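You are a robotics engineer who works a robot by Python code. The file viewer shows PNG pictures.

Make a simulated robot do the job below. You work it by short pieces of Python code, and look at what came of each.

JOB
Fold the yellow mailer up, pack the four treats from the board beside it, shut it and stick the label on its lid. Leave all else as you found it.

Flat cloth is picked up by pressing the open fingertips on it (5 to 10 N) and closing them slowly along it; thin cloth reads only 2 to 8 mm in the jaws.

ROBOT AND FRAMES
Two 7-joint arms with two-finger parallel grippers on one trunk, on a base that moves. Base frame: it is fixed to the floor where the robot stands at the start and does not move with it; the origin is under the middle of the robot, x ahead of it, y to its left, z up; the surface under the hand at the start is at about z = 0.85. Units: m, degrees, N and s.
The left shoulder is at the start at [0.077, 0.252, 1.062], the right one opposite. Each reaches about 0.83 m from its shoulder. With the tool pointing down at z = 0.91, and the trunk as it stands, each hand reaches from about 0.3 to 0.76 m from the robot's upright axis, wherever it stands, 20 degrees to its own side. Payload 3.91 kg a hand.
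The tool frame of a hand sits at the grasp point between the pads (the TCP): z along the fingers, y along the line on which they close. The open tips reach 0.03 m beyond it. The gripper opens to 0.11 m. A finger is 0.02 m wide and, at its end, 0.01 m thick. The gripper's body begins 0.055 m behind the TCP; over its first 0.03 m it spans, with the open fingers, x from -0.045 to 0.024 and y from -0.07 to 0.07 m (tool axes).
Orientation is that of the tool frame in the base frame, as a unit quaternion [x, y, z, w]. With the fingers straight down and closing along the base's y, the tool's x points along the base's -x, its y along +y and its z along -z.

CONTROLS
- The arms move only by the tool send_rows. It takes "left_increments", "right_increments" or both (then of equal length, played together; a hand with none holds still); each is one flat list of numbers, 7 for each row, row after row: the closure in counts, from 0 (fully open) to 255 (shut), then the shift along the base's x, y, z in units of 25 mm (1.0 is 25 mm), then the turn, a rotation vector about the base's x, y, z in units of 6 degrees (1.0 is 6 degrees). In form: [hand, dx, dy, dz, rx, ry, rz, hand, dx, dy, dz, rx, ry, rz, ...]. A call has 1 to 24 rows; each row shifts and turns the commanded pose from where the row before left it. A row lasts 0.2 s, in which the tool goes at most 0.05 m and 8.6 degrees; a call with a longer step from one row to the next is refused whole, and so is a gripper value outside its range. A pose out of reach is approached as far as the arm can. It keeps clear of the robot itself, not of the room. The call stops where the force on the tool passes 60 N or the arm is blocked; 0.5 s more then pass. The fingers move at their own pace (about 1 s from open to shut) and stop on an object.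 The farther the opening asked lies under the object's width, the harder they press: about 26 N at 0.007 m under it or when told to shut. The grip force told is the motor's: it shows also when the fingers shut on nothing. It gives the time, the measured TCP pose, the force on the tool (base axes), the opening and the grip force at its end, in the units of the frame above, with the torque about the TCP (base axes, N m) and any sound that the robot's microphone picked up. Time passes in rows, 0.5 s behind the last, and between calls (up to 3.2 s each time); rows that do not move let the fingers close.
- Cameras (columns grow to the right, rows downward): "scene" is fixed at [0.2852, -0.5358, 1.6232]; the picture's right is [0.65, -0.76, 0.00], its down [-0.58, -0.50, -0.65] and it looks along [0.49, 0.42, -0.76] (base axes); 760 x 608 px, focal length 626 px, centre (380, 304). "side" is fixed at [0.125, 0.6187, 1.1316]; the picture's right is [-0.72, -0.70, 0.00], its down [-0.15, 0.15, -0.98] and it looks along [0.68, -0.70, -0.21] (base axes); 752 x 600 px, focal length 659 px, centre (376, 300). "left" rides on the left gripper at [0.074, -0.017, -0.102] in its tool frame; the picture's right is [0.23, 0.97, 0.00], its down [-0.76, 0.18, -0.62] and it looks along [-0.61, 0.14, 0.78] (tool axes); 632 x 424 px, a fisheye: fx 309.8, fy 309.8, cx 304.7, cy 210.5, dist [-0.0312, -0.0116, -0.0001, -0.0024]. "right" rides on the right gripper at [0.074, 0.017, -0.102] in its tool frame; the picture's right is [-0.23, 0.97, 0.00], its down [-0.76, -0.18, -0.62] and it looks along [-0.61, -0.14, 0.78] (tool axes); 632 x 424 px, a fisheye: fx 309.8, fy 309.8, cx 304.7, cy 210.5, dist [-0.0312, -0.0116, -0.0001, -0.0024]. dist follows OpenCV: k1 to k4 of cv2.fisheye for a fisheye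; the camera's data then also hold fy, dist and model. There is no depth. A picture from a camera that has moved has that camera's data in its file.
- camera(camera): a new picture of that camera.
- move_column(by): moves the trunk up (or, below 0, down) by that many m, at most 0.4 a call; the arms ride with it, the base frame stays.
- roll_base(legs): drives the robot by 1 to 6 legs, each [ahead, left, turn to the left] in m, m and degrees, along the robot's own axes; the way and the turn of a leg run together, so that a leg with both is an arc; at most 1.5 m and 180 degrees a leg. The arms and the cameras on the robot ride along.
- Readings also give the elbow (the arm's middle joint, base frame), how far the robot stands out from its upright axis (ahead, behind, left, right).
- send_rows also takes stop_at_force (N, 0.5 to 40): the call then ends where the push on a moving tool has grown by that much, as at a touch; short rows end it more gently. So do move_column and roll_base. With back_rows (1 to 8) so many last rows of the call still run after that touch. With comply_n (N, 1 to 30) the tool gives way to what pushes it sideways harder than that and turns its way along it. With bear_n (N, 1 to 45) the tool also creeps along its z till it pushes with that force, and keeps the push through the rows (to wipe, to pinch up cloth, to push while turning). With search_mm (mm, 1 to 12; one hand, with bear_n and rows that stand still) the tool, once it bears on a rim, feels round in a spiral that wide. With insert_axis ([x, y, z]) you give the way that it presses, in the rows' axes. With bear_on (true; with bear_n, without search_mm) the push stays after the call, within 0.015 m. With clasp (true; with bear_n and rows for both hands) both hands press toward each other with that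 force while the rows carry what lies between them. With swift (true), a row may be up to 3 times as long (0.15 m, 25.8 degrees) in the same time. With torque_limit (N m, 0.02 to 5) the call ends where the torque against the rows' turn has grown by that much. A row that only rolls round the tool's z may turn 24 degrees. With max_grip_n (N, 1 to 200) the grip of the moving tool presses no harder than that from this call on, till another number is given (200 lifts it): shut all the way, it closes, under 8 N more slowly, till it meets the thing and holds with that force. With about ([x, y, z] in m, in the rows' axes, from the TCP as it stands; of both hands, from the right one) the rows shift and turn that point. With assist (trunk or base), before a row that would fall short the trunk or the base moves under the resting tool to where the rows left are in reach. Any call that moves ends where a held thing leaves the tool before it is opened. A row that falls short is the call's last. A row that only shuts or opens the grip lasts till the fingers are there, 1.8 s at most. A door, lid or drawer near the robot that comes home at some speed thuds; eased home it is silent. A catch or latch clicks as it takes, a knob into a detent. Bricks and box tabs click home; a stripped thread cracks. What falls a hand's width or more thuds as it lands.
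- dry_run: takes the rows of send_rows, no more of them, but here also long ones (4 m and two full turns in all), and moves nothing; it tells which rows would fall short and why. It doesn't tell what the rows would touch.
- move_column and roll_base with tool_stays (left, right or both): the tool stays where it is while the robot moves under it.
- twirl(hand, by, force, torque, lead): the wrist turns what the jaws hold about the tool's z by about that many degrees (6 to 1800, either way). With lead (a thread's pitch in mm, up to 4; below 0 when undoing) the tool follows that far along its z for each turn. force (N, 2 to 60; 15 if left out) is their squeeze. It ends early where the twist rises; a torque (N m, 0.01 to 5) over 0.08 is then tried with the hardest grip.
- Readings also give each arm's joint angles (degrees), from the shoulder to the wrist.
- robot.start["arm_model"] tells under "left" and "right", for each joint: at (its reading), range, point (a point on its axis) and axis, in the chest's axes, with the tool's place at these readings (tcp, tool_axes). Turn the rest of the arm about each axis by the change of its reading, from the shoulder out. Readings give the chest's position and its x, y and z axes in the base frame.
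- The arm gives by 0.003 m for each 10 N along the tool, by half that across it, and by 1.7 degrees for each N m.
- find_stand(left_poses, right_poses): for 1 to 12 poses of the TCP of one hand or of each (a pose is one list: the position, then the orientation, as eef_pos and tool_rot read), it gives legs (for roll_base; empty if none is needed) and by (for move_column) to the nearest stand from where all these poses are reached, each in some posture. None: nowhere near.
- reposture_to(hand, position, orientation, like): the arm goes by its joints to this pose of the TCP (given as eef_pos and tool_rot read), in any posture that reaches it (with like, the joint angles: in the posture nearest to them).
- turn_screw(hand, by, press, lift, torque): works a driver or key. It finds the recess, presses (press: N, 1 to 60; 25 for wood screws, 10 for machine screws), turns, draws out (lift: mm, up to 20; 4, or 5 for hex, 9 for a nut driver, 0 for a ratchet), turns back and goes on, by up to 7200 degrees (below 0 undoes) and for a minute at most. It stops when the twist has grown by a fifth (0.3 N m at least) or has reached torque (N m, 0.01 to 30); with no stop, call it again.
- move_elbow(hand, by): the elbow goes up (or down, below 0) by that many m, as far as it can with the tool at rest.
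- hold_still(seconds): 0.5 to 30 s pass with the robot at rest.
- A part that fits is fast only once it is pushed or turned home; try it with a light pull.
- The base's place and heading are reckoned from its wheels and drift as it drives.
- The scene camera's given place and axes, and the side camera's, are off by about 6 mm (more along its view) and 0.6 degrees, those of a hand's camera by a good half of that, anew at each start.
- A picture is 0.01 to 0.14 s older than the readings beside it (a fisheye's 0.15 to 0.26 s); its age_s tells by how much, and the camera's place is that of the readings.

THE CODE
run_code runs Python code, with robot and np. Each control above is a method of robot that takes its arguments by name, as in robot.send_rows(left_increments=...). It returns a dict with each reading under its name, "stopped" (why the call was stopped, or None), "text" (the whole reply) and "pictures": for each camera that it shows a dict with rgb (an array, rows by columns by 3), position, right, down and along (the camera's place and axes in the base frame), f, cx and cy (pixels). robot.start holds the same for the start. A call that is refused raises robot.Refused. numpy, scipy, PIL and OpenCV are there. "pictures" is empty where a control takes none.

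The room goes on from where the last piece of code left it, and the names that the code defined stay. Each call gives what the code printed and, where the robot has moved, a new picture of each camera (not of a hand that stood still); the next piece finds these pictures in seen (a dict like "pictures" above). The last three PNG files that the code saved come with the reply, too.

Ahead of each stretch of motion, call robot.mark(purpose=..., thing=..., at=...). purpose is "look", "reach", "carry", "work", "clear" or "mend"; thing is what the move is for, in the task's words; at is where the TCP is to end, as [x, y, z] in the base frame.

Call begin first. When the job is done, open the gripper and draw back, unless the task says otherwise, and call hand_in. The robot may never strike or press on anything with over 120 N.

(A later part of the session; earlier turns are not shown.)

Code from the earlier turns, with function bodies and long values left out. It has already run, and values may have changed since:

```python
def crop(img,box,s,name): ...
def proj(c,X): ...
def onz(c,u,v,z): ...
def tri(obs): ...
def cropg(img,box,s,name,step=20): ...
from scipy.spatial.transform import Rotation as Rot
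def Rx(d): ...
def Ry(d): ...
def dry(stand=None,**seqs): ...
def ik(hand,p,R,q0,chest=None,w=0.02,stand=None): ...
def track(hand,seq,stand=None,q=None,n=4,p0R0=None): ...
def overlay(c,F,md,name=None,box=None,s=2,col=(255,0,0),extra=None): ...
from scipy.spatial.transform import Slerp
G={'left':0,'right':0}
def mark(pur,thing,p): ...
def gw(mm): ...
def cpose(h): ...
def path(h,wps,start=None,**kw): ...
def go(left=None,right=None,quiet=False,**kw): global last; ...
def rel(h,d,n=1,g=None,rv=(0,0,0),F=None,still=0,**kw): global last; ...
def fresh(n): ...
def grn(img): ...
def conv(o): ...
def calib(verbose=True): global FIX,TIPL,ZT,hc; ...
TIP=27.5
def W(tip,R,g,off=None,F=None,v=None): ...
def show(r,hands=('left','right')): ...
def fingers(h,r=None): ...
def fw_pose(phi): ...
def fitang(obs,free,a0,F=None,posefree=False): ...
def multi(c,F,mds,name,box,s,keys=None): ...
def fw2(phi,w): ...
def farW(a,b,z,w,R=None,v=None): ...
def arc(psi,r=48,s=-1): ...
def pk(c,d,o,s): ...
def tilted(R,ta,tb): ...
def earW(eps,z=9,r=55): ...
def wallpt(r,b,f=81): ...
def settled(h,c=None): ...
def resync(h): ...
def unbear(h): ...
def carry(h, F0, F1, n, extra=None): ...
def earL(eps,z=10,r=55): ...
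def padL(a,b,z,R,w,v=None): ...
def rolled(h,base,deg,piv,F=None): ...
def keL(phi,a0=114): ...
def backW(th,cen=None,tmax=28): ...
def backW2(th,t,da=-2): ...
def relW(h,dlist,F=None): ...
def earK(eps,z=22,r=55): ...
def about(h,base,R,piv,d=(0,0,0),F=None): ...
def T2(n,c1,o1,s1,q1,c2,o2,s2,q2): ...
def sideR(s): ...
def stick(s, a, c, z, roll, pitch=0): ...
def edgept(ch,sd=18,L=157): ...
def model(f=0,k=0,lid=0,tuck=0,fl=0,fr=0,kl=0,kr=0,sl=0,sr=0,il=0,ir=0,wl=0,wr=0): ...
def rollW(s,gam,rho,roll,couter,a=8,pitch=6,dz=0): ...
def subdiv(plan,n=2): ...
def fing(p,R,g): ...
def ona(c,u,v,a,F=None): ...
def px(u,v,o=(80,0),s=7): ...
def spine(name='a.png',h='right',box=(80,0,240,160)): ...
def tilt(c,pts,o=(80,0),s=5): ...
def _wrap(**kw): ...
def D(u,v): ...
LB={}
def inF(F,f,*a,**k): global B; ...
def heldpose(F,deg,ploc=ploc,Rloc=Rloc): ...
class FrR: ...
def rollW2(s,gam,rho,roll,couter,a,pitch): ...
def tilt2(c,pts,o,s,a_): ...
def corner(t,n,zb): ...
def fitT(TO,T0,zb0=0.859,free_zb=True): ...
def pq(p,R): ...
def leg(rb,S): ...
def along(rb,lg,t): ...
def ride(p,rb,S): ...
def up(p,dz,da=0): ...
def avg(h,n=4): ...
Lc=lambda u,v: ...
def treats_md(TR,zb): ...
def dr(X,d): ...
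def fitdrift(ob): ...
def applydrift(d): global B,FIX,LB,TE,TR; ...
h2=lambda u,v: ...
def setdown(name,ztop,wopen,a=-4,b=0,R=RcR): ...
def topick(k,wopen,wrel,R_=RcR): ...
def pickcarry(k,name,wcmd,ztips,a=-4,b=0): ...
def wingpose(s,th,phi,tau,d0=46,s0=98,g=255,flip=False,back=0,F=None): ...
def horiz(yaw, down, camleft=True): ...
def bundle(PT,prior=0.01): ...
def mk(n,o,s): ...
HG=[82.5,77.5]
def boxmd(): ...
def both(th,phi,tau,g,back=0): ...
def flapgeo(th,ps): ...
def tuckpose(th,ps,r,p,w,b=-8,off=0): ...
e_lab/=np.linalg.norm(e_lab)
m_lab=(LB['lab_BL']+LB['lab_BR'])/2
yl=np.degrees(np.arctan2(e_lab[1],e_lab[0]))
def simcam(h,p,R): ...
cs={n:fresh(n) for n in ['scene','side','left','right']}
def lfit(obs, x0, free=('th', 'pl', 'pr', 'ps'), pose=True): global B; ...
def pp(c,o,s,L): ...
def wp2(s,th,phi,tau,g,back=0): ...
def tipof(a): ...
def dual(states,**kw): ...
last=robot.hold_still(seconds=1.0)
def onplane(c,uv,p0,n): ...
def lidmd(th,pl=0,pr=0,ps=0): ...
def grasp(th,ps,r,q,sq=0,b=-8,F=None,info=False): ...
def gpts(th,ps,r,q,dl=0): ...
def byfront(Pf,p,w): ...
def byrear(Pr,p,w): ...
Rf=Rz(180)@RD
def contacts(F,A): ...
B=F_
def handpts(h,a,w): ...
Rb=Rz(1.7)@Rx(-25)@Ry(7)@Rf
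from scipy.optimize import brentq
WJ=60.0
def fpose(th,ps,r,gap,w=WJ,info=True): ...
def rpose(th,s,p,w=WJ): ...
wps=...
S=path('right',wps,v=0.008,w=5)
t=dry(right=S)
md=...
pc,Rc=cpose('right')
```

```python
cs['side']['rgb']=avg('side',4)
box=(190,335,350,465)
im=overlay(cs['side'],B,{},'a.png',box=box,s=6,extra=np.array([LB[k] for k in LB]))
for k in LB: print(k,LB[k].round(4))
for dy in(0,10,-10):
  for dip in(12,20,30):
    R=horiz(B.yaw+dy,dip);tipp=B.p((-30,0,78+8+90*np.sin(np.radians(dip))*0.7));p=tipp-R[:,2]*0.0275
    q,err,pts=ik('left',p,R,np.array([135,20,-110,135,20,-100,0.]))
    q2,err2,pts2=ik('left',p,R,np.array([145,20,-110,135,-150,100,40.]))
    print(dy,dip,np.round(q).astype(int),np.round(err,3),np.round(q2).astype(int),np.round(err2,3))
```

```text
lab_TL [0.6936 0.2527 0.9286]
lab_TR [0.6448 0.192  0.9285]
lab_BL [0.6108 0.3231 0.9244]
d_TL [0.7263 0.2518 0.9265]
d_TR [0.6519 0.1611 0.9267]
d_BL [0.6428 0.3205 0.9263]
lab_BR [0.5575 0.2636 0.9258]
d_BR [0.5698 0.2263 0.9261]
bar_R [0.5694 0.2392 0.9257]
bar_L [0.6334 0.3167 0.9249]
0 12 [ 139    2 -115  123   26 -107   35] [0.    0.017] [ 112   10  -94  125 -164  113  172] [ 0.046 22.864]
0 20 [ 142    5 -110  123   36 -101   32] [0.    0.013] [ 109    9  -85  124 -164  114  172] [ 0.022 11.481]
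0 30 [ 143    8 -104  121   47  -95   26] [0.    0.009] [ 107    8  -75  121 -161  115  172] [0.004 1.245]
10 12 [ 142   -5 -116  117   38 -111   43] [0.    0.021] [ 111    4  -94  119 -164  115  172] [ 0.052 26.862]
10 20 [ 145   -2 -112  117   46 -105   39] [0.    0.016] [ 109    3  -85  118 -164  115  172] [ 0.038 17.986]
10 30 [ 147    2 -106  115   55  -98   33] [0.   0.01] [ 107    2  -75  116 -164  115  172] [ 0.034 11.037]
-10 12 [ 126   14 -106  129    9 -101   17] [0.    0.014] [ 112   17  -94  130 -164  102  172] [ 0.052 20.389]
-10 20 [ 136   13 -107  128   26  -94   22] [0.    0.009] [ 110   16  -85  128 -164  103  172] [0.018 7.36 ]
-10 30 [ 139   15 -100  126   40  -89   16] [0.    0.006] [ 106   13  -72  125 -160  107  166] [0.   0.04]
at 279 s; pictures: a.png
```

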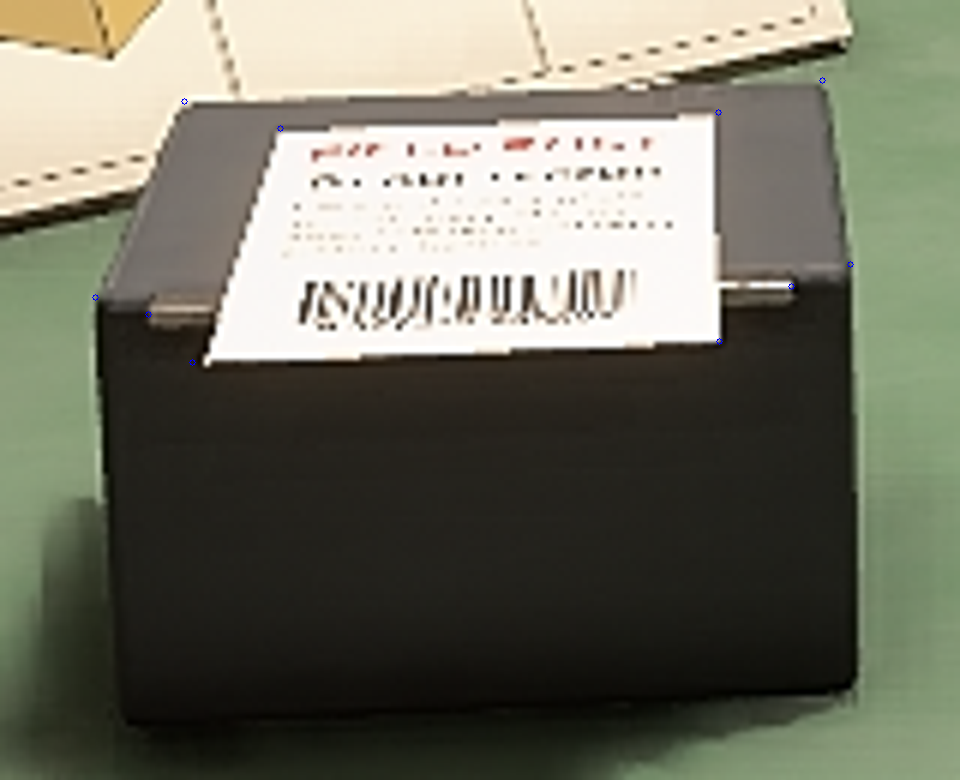

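```python
Rlab=horiz(yl,6)
Rc0=B.R@Rx(-40)@Ry(-25)@Rf
sl=Slerp([0,1],Rot.from_matrix([Rc0,Rlab]))
def WL(tip,R,g,v=None):
    a=(np.array(tip)-R[:,2]*TIP/1000,R,g);return a+(v,) if v else a
g24=gw(24)
pre=WL(m_lab-e_lab*0.035+[0,0,0.003],Rlab,g24,0.025)
wps=[W((104,52,60),Rb,gw(70),v=0.025),W((104,140,104),Rx(-31)@Ry(0)@Rf,gw(60)),W((62,232,138),Rx(-37)@Ry(-13)@Rf,gw(45)),W((0,335,155),B.R.T@sl(0.14).as_matrix(),gw(30)),W((-85,460,160),B.R.T@sl(0.55).as_matrix(),g24),W((-168,582,122),B.R.T@sl(0.95).as_matrix(),g24),pre]
S=path('left',wps,v=0.045);print(len(S));track('left',S[::3]+S[-1:]);t=dry(left=S[:24]);print(t)
print('disp',[B.inv(LB[k]).round().tolist() for k in('d_TL','d_TR','d_BR','d_BL','lab_BL','lab_BR')])
for a in S[8::2]+S[-1:]: print({k:v for k,v in handpts('left',a,110*(1-a[2]/255)).items() if k in('b1','b2','t1','t2','cam','dark2')})
```

```text
20
l [ 131   10 -102   47  -52   79   34] err 0mm 0.0 elbow [0.54 0.01 1.11] wrist [ 0.77 -0.2   1.1 ]
l [135  29 -99  63 -52  75  31] err 0mm 0.0 elbow [0.53 0.12 1.12] wrist [ 0.77 -0.07  1.15]
l [137  56 -94  92 -60  63  37] err 0mm 0.0 elbow [0.46 0.26 1.11] wrist [0.69 0.06 1.16]
l [136  83 -91 110 -60  52  38] err 0mm 0.0 elbow [0.34 0.35 1.08] wrist [0.6  0.19 1.14]
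l [135 105 -93 113 -44  47  25] err 0mm 0.0 elbow [0.22 0.38 1.05] wrist [0.52 0.31 1.1 ]
l [ 136  121 -101  106  -24   51    8] err 0mm 0.0 elbow [0.13 0.36 1.02] wrist [0.43 0.42 1.03]
l [ 131  124 -109  100   -7   53  -10] err 0mm 0.0 elbow [0.11 0.36 1.03] wrist [0.39 0.45 0.96]
l [ 126  123 -110   99    0   52  -16] err 0mm 0.0 elbow [0.11 0.36 1.04] wrist [0.39 0.45 0.95]
every row is in reach
disp [[-7.0, 569.0, 74.0], [-62.0, 466.0, 74.0], [-155.0, 514.0, 73.0], [-102.0, 621.0, 73.0], [-134.0, 617.0, 72.0], [-175.0, 549.0, 73.0]]
{'cam': [34, 437, 252], 'dark2': [-115, 366, 176], 'b1': [-62, 301, 243], 'b2': [-67, 401, 145], 't1': [4, 297, 165], 't2': [3, 327, 136]}
{'cam': [-34, 518, 238], 'dark2': [-165, 417, 165], 'b1': [-110, 370, 244], 'b2': [-121, 453, 132], 't1': [-38, 365, 170], 't2': [-41, 388, 139]}
{'cam': [-101, 594, 216], 'dark2': [-214, 465, 157], 'b1': [-157, 439, 244], 'b2': [-173, 501, 120], 't1': [-82, 434, 173], 't2': [-86, 449, 142]}
{'cam': [-171, 669, 182], 'dark2': [-264, 519, 141], 'b1': [-209, 515, 233], 'b2': [-226, 554, 99], 't1': [-130, 508, 166], 't2': [-134, 518, 133]}
{'cam': [-232, 724, 129], 'dark2': [-303, 558, 110], 'b1': [-253, 576, 203], 'b2': [-267, 591, 65], 't1': [-170, 570, 141], 't2': [-173, 573, 107]}
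{'cam': [-253, 740, 84], 'dark2': [-318, 572, 72], 'b1': [-270, 596, 165], 'b2': [-283, 604, 26], 't1': [-186, 589, 103], 't2': [-190, 591, 70]}
{'cam': [-256, 741, 72], 'dark2': [-320, 572, 61], 'b1': [-272, 597, 153], 'b2': [-285, 604, 14], 't1': [-188, 590, 92], 't2': [-191, 592, 58]}
at 279 s; pictures: scene, side
```

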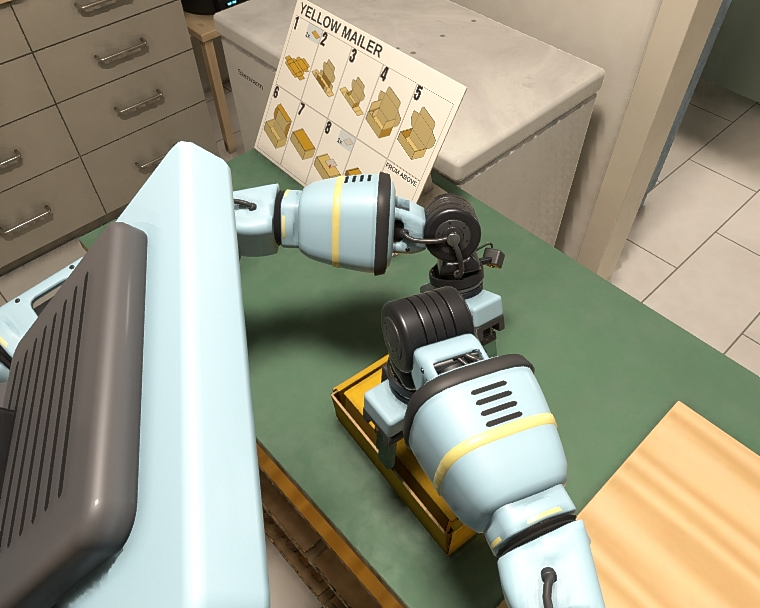

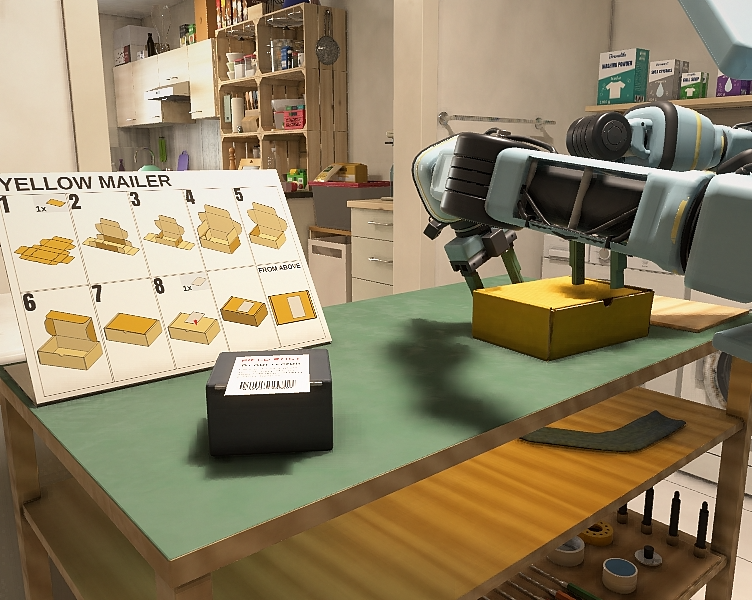

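```python
mark('reach','label',S[-1][0])
go(left=S+[S[-1]])
for n in ['scene','side','left','right']: cs[n]=fresh(n)
cs['left']['rgb']=avg('left',3)
overlay(cs['left'],B,{},'a.png',box=(170,20,520,290),s=2.8,extra=np.array([LB[k] for k in LB]))
overlay(cs['scene'],B,{k:md[k] for k in('lid','top1','top-1','front')},'b.png',box=(310,300,600,570),s=3.2)
```

```text
t 283.8 stopped None
left tcp [-207.7  613.3   78.9] tip [-183.8  600.    76. ] z [ 0.87 -0.48 -0.1 ] F [ 0.5 -0.  -1.2] T [-0.    0.01  0.  ] w 0.0253 g 0.0 q [ 151  129 -116   98  -25   56    4] el [0.1  0.34 0.96]
right tcp [-54.  -10.2 117.2] tip [-55.7 -10.4  89.7] z [-0.06 -0.   -1.  ] F [ 0.4  0.2 -1.1] T [ 0.02 -0.01  0.02] w 0.0603 g 0.1 q [135  16 -90  90 106 -95 -15] el [ 0.42 -0.57  1.13]
  > stops so far: 1, the hardest at 86 N
at 284 s; pictures: scene, left, side, a.png, b.png
```

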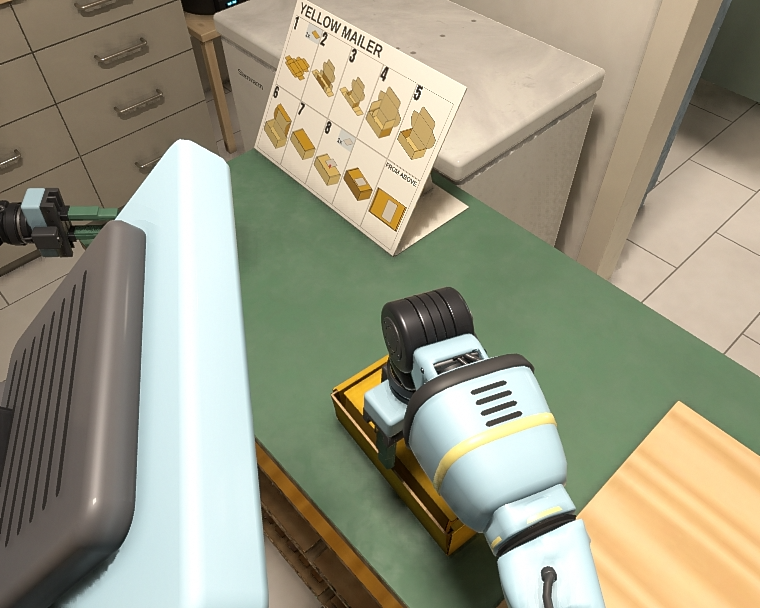

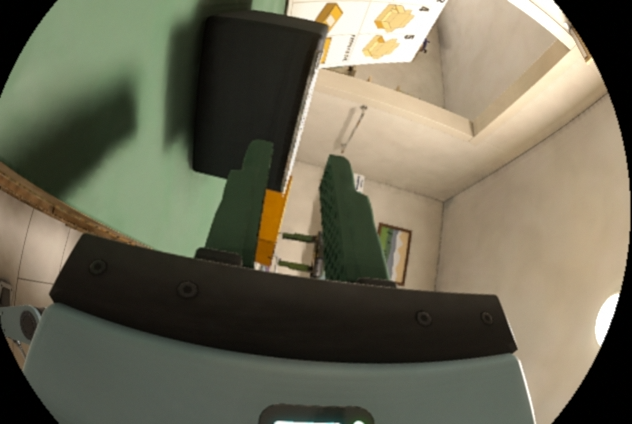

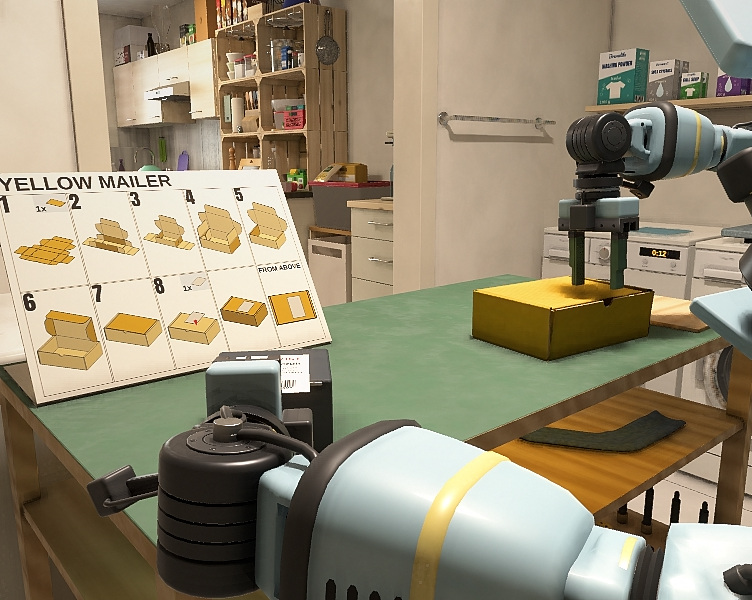

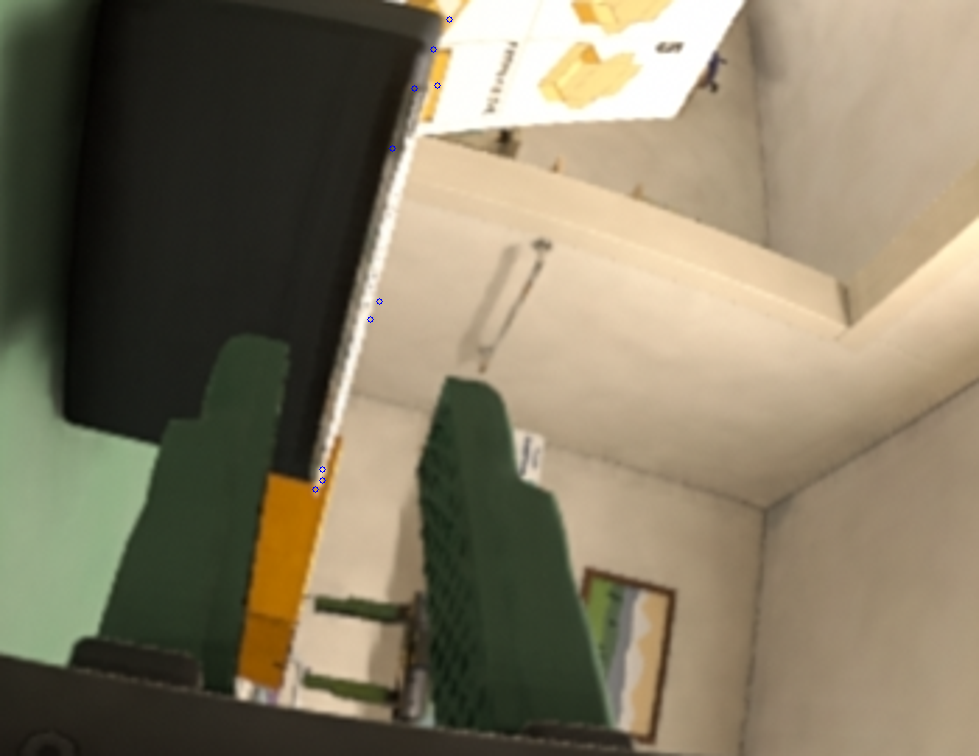

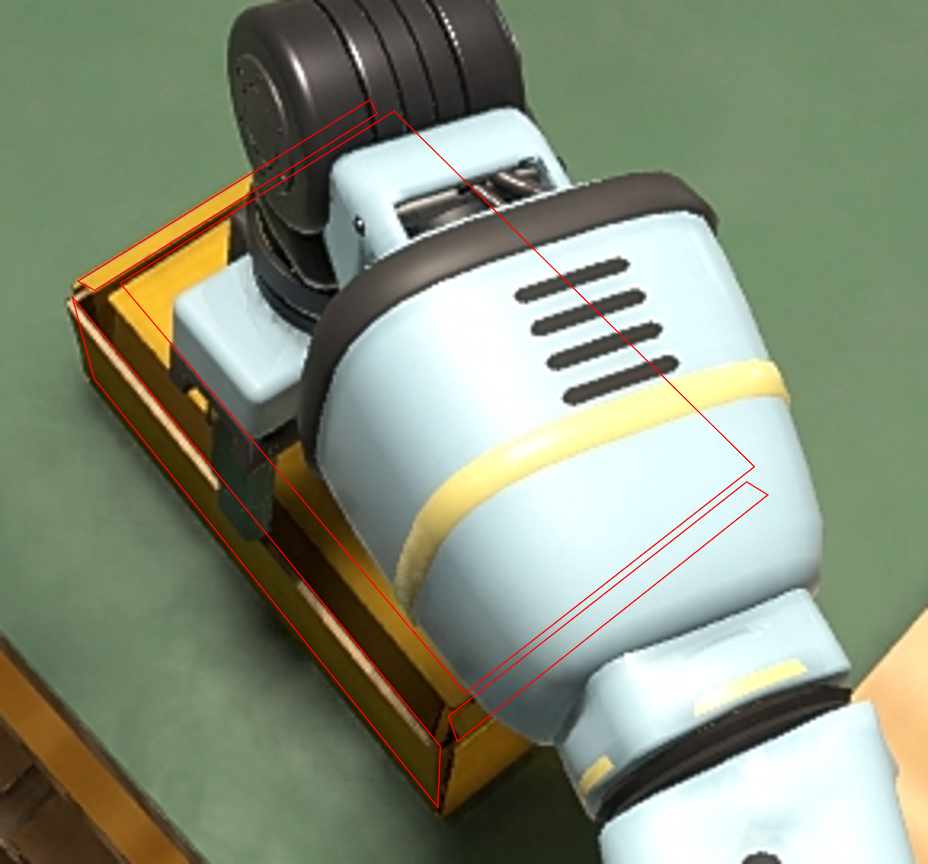

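```python
cs['left']['rgb']=avg('left',6)
im=(255*(cs['left']['rgb']/255.)**0.7).astype(np.uint8)
cropg(im,(285,10,355,110),9,'a.png',step=10)
cropg(im,(255,130,325,230),9,'b.png',step=10)
for k in LB: print(k,proj(cs['left'],LB[k])[0].round(1))
```

```text
lab_TL [325.9  50.1]
lab_TR [305.1 127.2]
lab_BL [309.9  72.9]
d_TL [330.2  26.6]
d_TR [301.8 133.8]
d_BL [324.4  37.2]
lab_BR [282.2 194.6]
d_BR [284.7 191.3]
bar_R [284.9 187.2]
bar_L [317.8  51.2]
at 284 s; pictures: a.png, b.png
```

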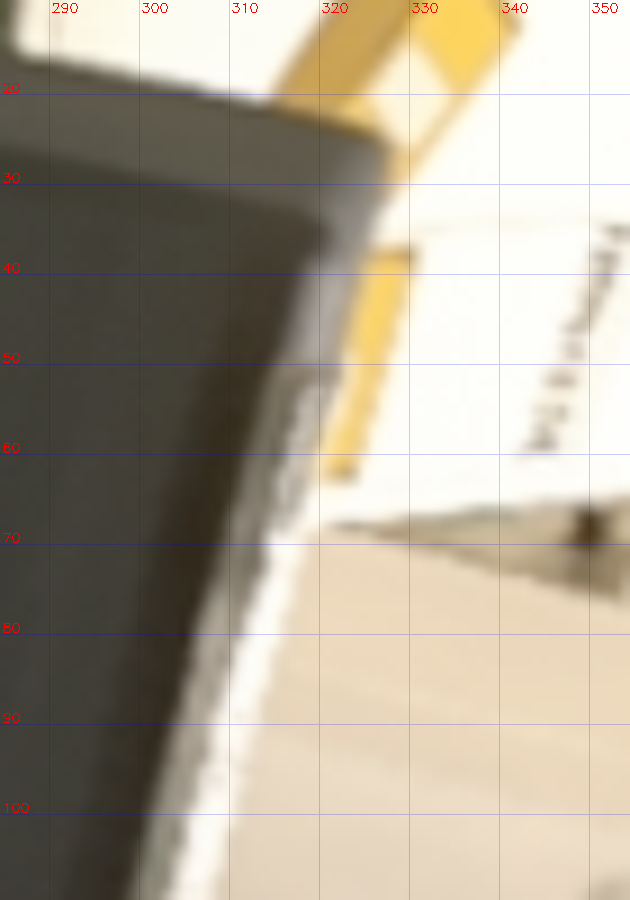

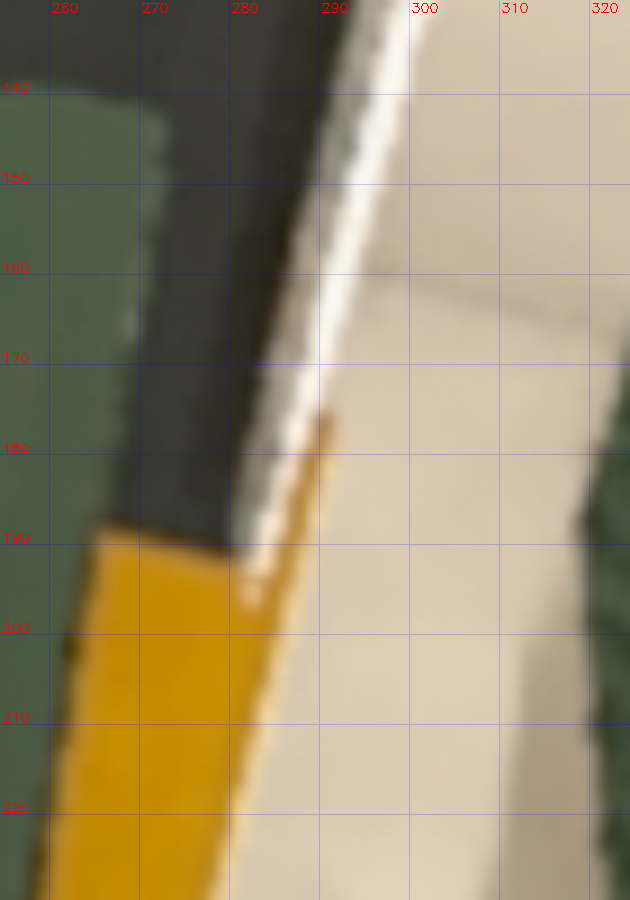

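```python
sp=lambda u,v:(cs['side'],190+u/6-.5,335+v/6-.5)
T={}
for k,a,b in(('BL',sp(205,364),(317.5,67.5)),('BR',sp(720,341),(282.5,196.5)),('barL',sp(150,312),(318,51.5)),('dBL',sp(103,300),(324,35))):
    T[k],e=tri([a,(cs['left'],*b)]);print(k,T[k].round(4),e)
zl=(T['BL'][2]+T['BR'][2])/2
for k,uv in(('BL',(205,364)),('BR',(720,341)),('TL',(279,128)),('TR',(717,112))): T['z'+k]=onz(*sp(*uv),zl);print(k,T['z'+k].round(4))
T['barR']=onz(*sp(793,288),T['barL'][2])
m2=(T['BL']+T['BR'])/2;e2=(T['zTL']+T['zTR']-T['zBL']-T['zBR'])/2;print('len',np.linalg.norm(e2),'width',np.linalg.norm(T['BL']-T['BR']),np.linalg.norm(T['zTL']-T['zTR']));e2/=np.linalg.norm(e2)
d=T['BL']-T['BR'];print('yaw',np.degrees(np.arctan2(e2[1],e2[0])),np.degrees(np.arctan2(d[1],d[0]))-90,'mid',m2.round(4),m_lab)
print('bar from end',[(T[k]-m2)@e2 for k in('barL','barR','dBL')])
p,R=settled('left');print('tip rel',((p+R[:,2]*.0275-m2)@np.stack([e2,np.cross([0,0,1],e2),[0,0,1]],1)*1000).round(1),(cpose('left')[0]-p)*1000)
```

```text
BL [0.6145 0.3212 0.9253] [array([-2.5, -2.4]), array([-5.1,  2.8])]
BR [0.5562 0.2647 0.9264] [array([0.1, 0.2]), array([ 0.3, -0.1])]
barL [0.6337 0.3163 0.9251] [array([0.1, 0.1]), array([ 0.2, -0.1])]
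dBL [0.6463 0.318  0.9251] [array([-0.7, -0.5]), array([-1.2,  0.7])]
BL [0.6059 0.324  0.9258]
BR [0.5579 0.2634 0.9258]
TL [0.7019 0.2477 0.9258]
TR [0.6526 0.1861 0.9258]
len 0.12241234719476177 width 0.08119208976385861 0.07888797210802746
yaw -38.846317526153804 -45.8748270290632 mid [0.5853 0.2929 0.9258] [0.5841747  0.29335997 0.92511336]
bar from end [np.float64(0.02305319569633331), np.float64(0.02233736270937883), np.float64(0.031790584035955895)]
tip rel [-34.9   2.6   3.9] [-2.49387706 -1.11771145 -1.63559776]
at 284 s; pictures: none, as the robot has not moved
```

```python
mL=(T['zBL']+T['zBR'])/2;yL=-38.6;eL=np.array([np.cos(np.radians(yL)),np.sin(np.radians(yL)),0])
Rlab=horiz(yL,6)
pc,Rc=cpose('left');p,R=settled('left');bias=pc-p
tgt=mL+eL*0.017;tgt[2]=0.9258
a=WL(tgt+bias*0.5,Rlab,G['left'],0.012)
mid=WL(tgt-eL*0.025+[0,0,0.001]+bias*0.5,Rlab,G['left'],0.015)
S=path('left',[mid,a]);print(len(S),dry(left=S))
mark('reach','label',a[0])
go(left=S+[S[-1]],stop_at_force=8)
p,R=settled('left');print('tip rel',((p+R[:,2]*.0275-mL)@np.stack([eL,np.cross([0,0,1],eL),[0,0,1]],1)*1000).round(1))
cs['left']=fresh('left');crop(cs['left']['rgb'],(190,0,430,290),3.2,'a.png')
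```

```text
5 every row is in reach
t 286.4 stopped None
left tcp [-166.2  587.4   78.4] tip [-142.   574.6   75.5] z [ 0.88 -0.47 -0.1 ] F [ 0.2  0.4 -0.9] T [-0.01  0.02  0.  ] w 0.0253 g 0.1 q [ 149  124 -119  102  -22   46    2] el [0.13 0.36 0.97]
right tcp [-54.  -10.4 117.7] tip [-55.7 -10.6  90.2] z [-0.06 -0.   -1.  ] F [ 0.1  1.  -0.4] T [ 0.02 -0.01  0.  ] w 0.0603 g 0.0 q [135  16 -90  90 106 -95 -15] el [ 0.42 -0.57  1.14]
  > stops so far: 1, the hardest at 86 N
tip rel [17.  -1.2  0.5]
at 286 s; pictures: scene, left, side, a.png
```

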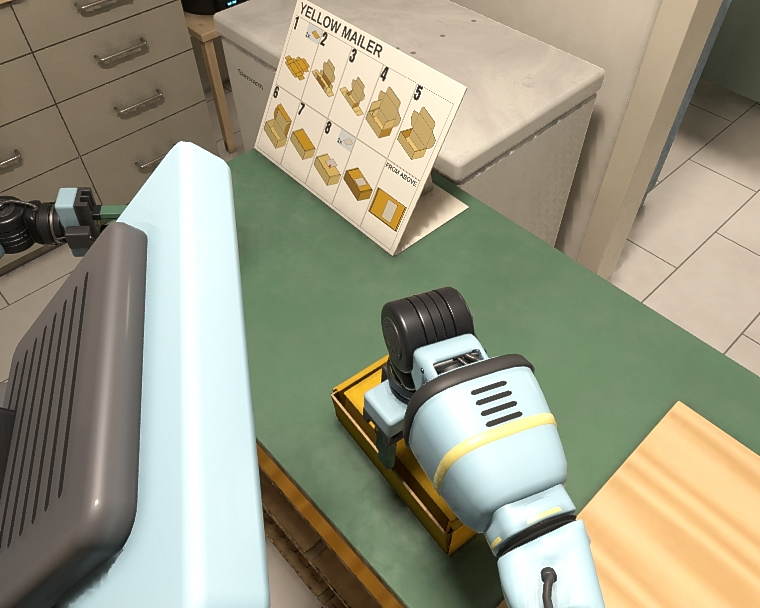

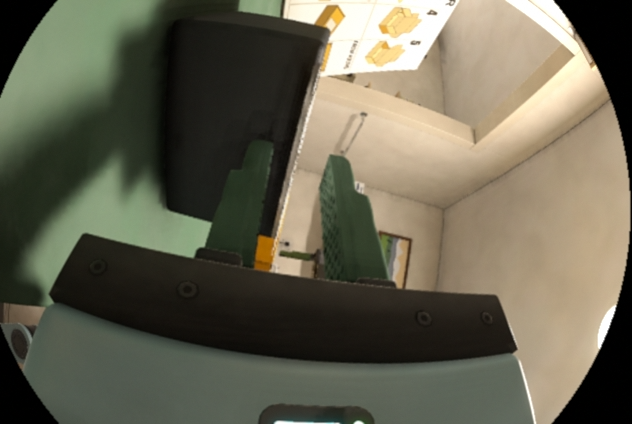

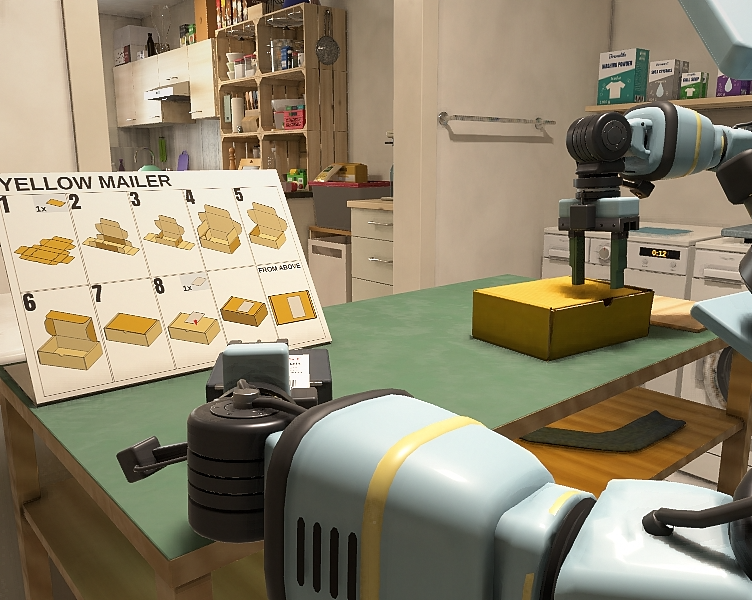

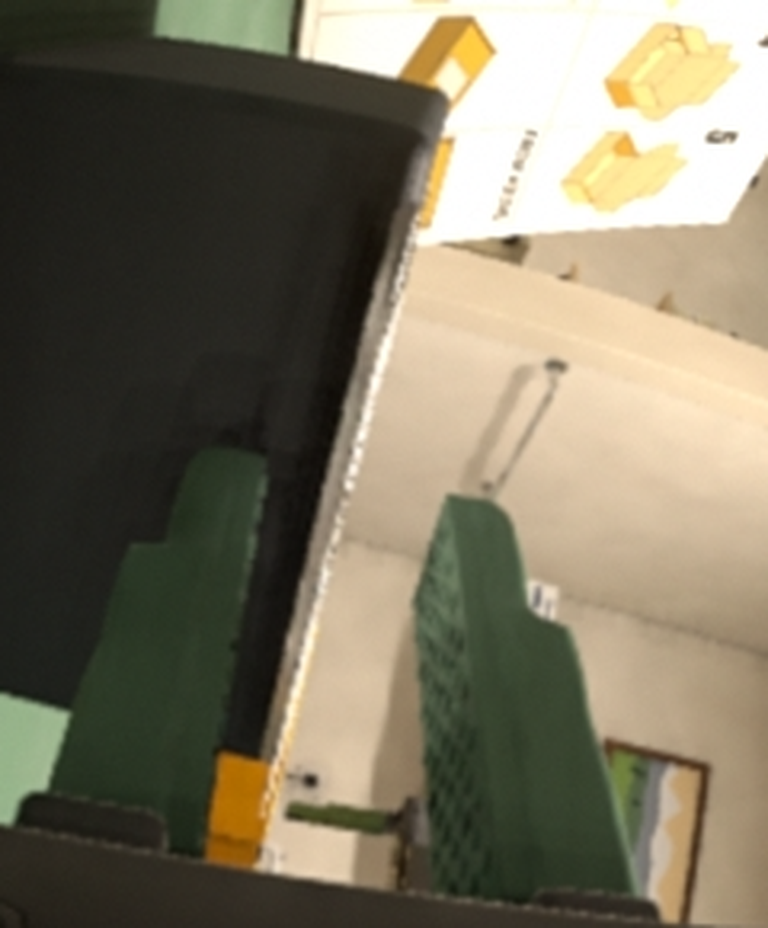

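```python
pc,Rc=cpose('left')
end=pc-eL*0.025+[0,0,0.030]
mark('work','label (peel it off the dispenser)',end)
go(left=[(pc,Rc,255)]*3)
S=path('left',[(pc-eL*0.010+[0,0,0.008],Rc,255),(end,Rc,255)],v=0.01)
go(left=S+[S[-1]],stop_at_force=12)
for n in ['scene','side','left']: cs[n]=fresh(n)
crop(cs['left']['rgb'],(190,0,430,290),3.2,'a.png')
crop(cs['side']['rgb'],(170,280,370,470),4.5,'b.png')
```

```text
t 287.4 stopped None
left tcp [-166.5  587.7   78.5] tip [-142.4  574.8   75.6] z [ 0.88 -0.47 -0.1 ] F [-0.2  1.3 -0.1] T [ 0.02 -0.02  0.  ] w 0.0002 g 25.2 q [ 149  124 -119  102  -22   46    2] el [0.13 0.36 0.97]
right tcp [-54.  -10.3 117.5] tip [-55.7 -10.5  90. ] z [-0.06 -0.   -1.  ] F [-0.1  0.8 -0.2] T [-0.    0.02 -0.02] w 0.0603 g 0.0 q [135  16 -90  90 106 -95 -15] el [ 0.42 -0.57  1.14]
  > stops so far: 1, the hardest at 86 N
t 289.3 stopped None
left tcp [-189.8  598.6  106.6] tip [-165.7  585.7  103.7] z [ 0.88 -0.47 -0.11] F [-0.   0.7  0. ] T [0.01 0.   0.01] w 0.0002 g 25.7 q [ 145  126 -111  103  -22   50    6] el [0.11 0.35 0.99]
right tcp [-54.  -10.4 117.5] tip [-55.7 -10.6  90. ] z [-0.06 -0.   -1.  ] F [ 0.1 -0.2  0.3] T [ 0.01 -0.02  0.02] w 0.0603 g 0.1 q [135  16 -90  90 106 -95 -15] el [ 0.42 -0.57  1.14]
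  > stops so far: 1, the hardest at 86 N
at 289 s; pictures: scene, left, side, a.png, b.png
```

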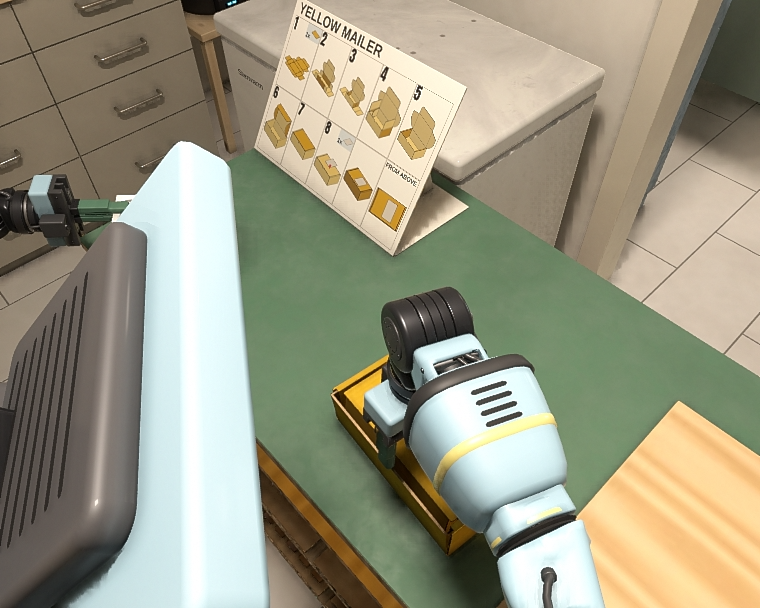

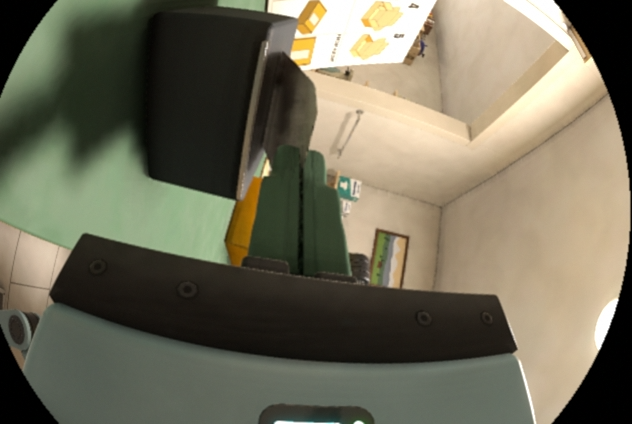

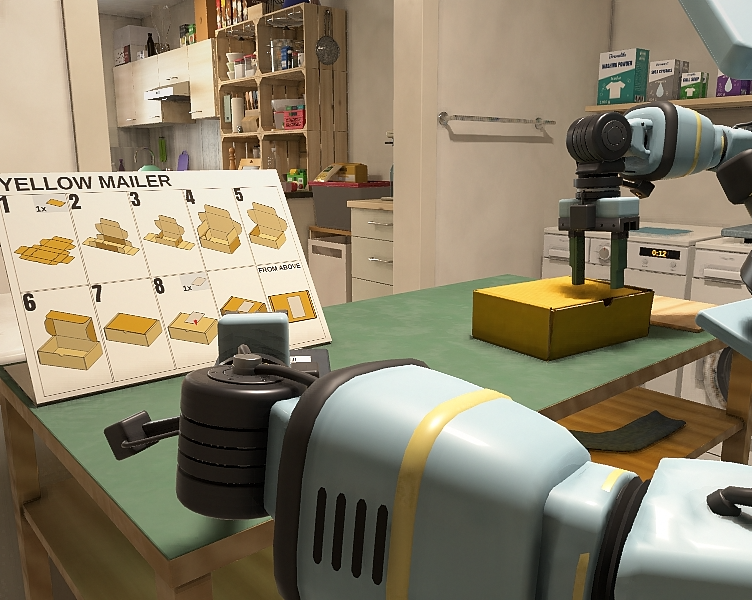

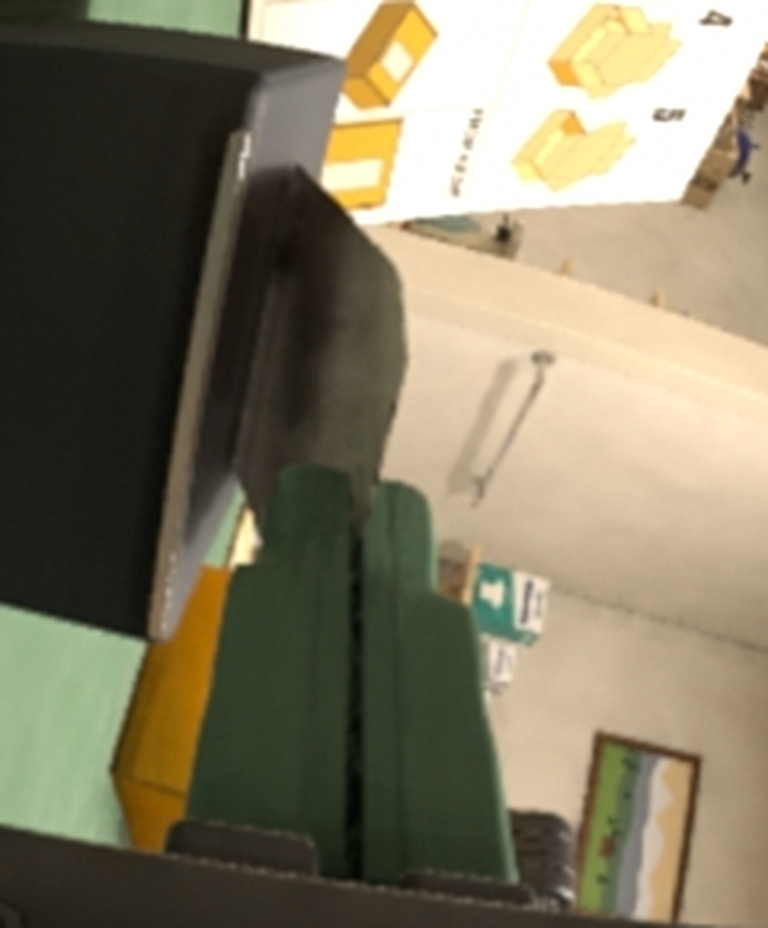

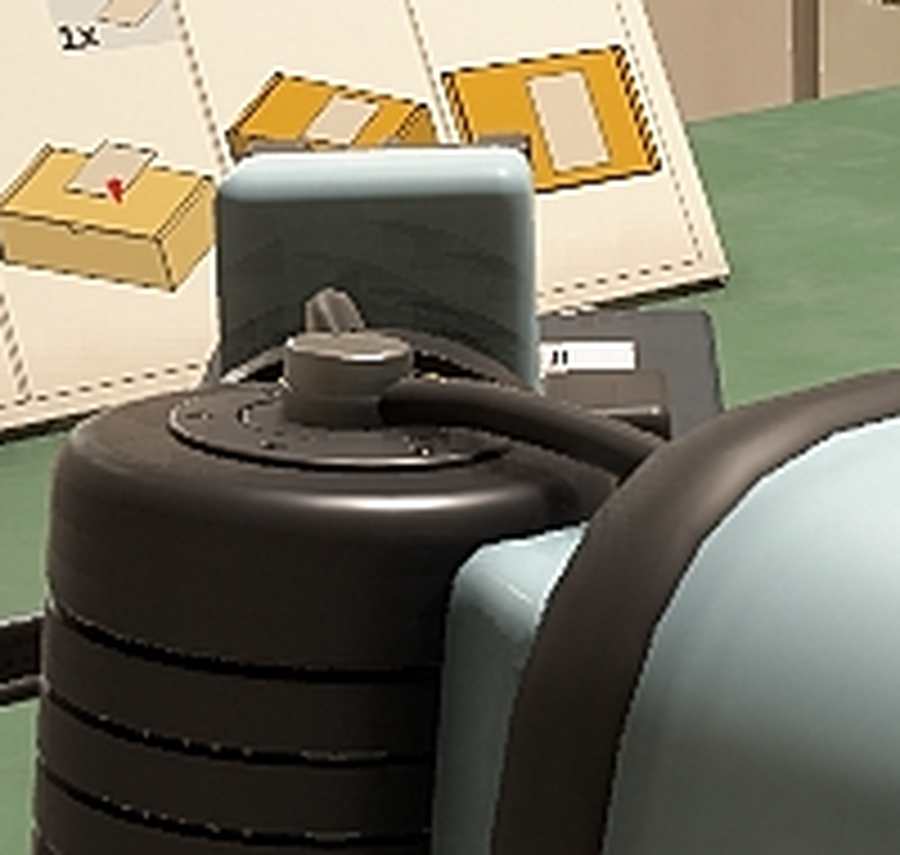

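```python
def HL(tip,yawb,dip,g=255,v=None): return WL(B.p(tip),horiz(B.yaw+yawb,dip),g,v)
c1=HL((-158,575,165),yL-B.yaw,9)
wps=[c1,HL((-45,455,190),-25,20),HL((50,290,190),-18,22),HL((30,135,175),-8,18),HL((-30,0,150),0,13)]
S=path('left',wps,v=0.04);print(len(S));track('left',S[::2]+S[-1:]);print(dry(left=S[:24]))
S1=path('left',[c1],v=0.02)
mark('carry','label',B.p((-57,0,105)))
go(left=S1+[S1[-1]])
for n in ['scene','side','left']: cs[n]=fresh(n)
crop(cs['left']['rgb'],(190,0,430,290),3.2,'a.png')
crop(cs['side']['rgb'],(170,220,370,420),4.5,'b.png')
crop(cs['scene']['rgb'],(20,110,200,260),5,'c.png')
```

```text
20
l [ 136  125 -104  105  -17   47    6] err 0mm 0.0 elbow [0.11 0.36 1.02] wrist [0.41 0.43 1.01]
l [126 122 -90 110 -22  42  19] err 0mm 0.0 elbow [0.12 0.36 1.05] wrist [0.42 0.4  1.07]
l [111 114 -75 117 -34  29  37] err 0mm 0.0 elbow [0.16 0.37 1.09] wrist [0.47 0.33 1.1 ]
l [ 80 107 -46 122 -61  18  71] err 0mm 0.0 elbow [0.23 0.37 1.13] wrist [0.51 0.25 1.12]
l [  56   82   -8  124 -108   41  112] err 0mm 0.0 elbow [0.32 0.36 1.03] wrist [0.54 0.16 1.12]
l [  78   60  -23  125 -127   63  120] err 0mm 0.0 elbow [0.4  0.29 0.96] wrist [0.55 0.08 1.12]
l [  84   46  -32  129 -145   76  131] err 0mm 0.0 elbow [0.46 0.23 0.93] wrist [ 0.53 -0.01  1.12]
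l [  88   33  -44  132 -163   90  140] err 0mm 0.0 elbow [0.49 0.16 0.92] wrist [ 0.5  -0.09  1.1 ]
l [ 115   29  -78  130 -164   98  171] err 3mm 1.1 elbow [0.53 0.12 1.03] wrist [ 0.45 -0.17  1.08]
l [ 115   13  -85  126 -164  112  172] err 23mm 11.2 elbow [0.54 0.03 1.02] wrist [ 0.4  -0.24  1.06]
l [ 115    9  -86  125 -164  115  172] err 26mm 13.7 elbow [0.54 0.01 1.02] wrist [ 0.39 -0.26  1.05]
left hand would fall short: row 18, 19, 20 (row 18: joint 5, 7 at its end (1 is at the shoulder); short by 0.029 m and 2.0 degrees; another posture of the arm reaches the last pose; with assist the robot looks for a place from which the rows are in reach)
t 290.7 stopped None
left tcp [-181.   588.3  169.9] tip [-157.1  575.5  165.6] z [ 0.87 -0.47 -0.16] F [ 0.3 -0.3 -1. ] T [ 0.02 -0.05 -0.02] w 0.0002 g 26.4 q [137 124 -97 107 -25  48  19] el [0.11 0.36 1.02]
right tcp [-53.9 -10.3 117.5] tip [-55.6 -10.4  90. ] z [-0.06 -0.   -1.  ] F [ 0.3  0.1 -0.1] T [-0.02  0.03 -0.02] w 0.0603 g 0.1 q [135  16 -90  90 106 -95 -15] el [ 0.42 -0.57  1.14]
  > stops so far: 1, the hardest at 86 N
at 291 s; pictures: scene, left, side, a.png, b.png, c.png
```

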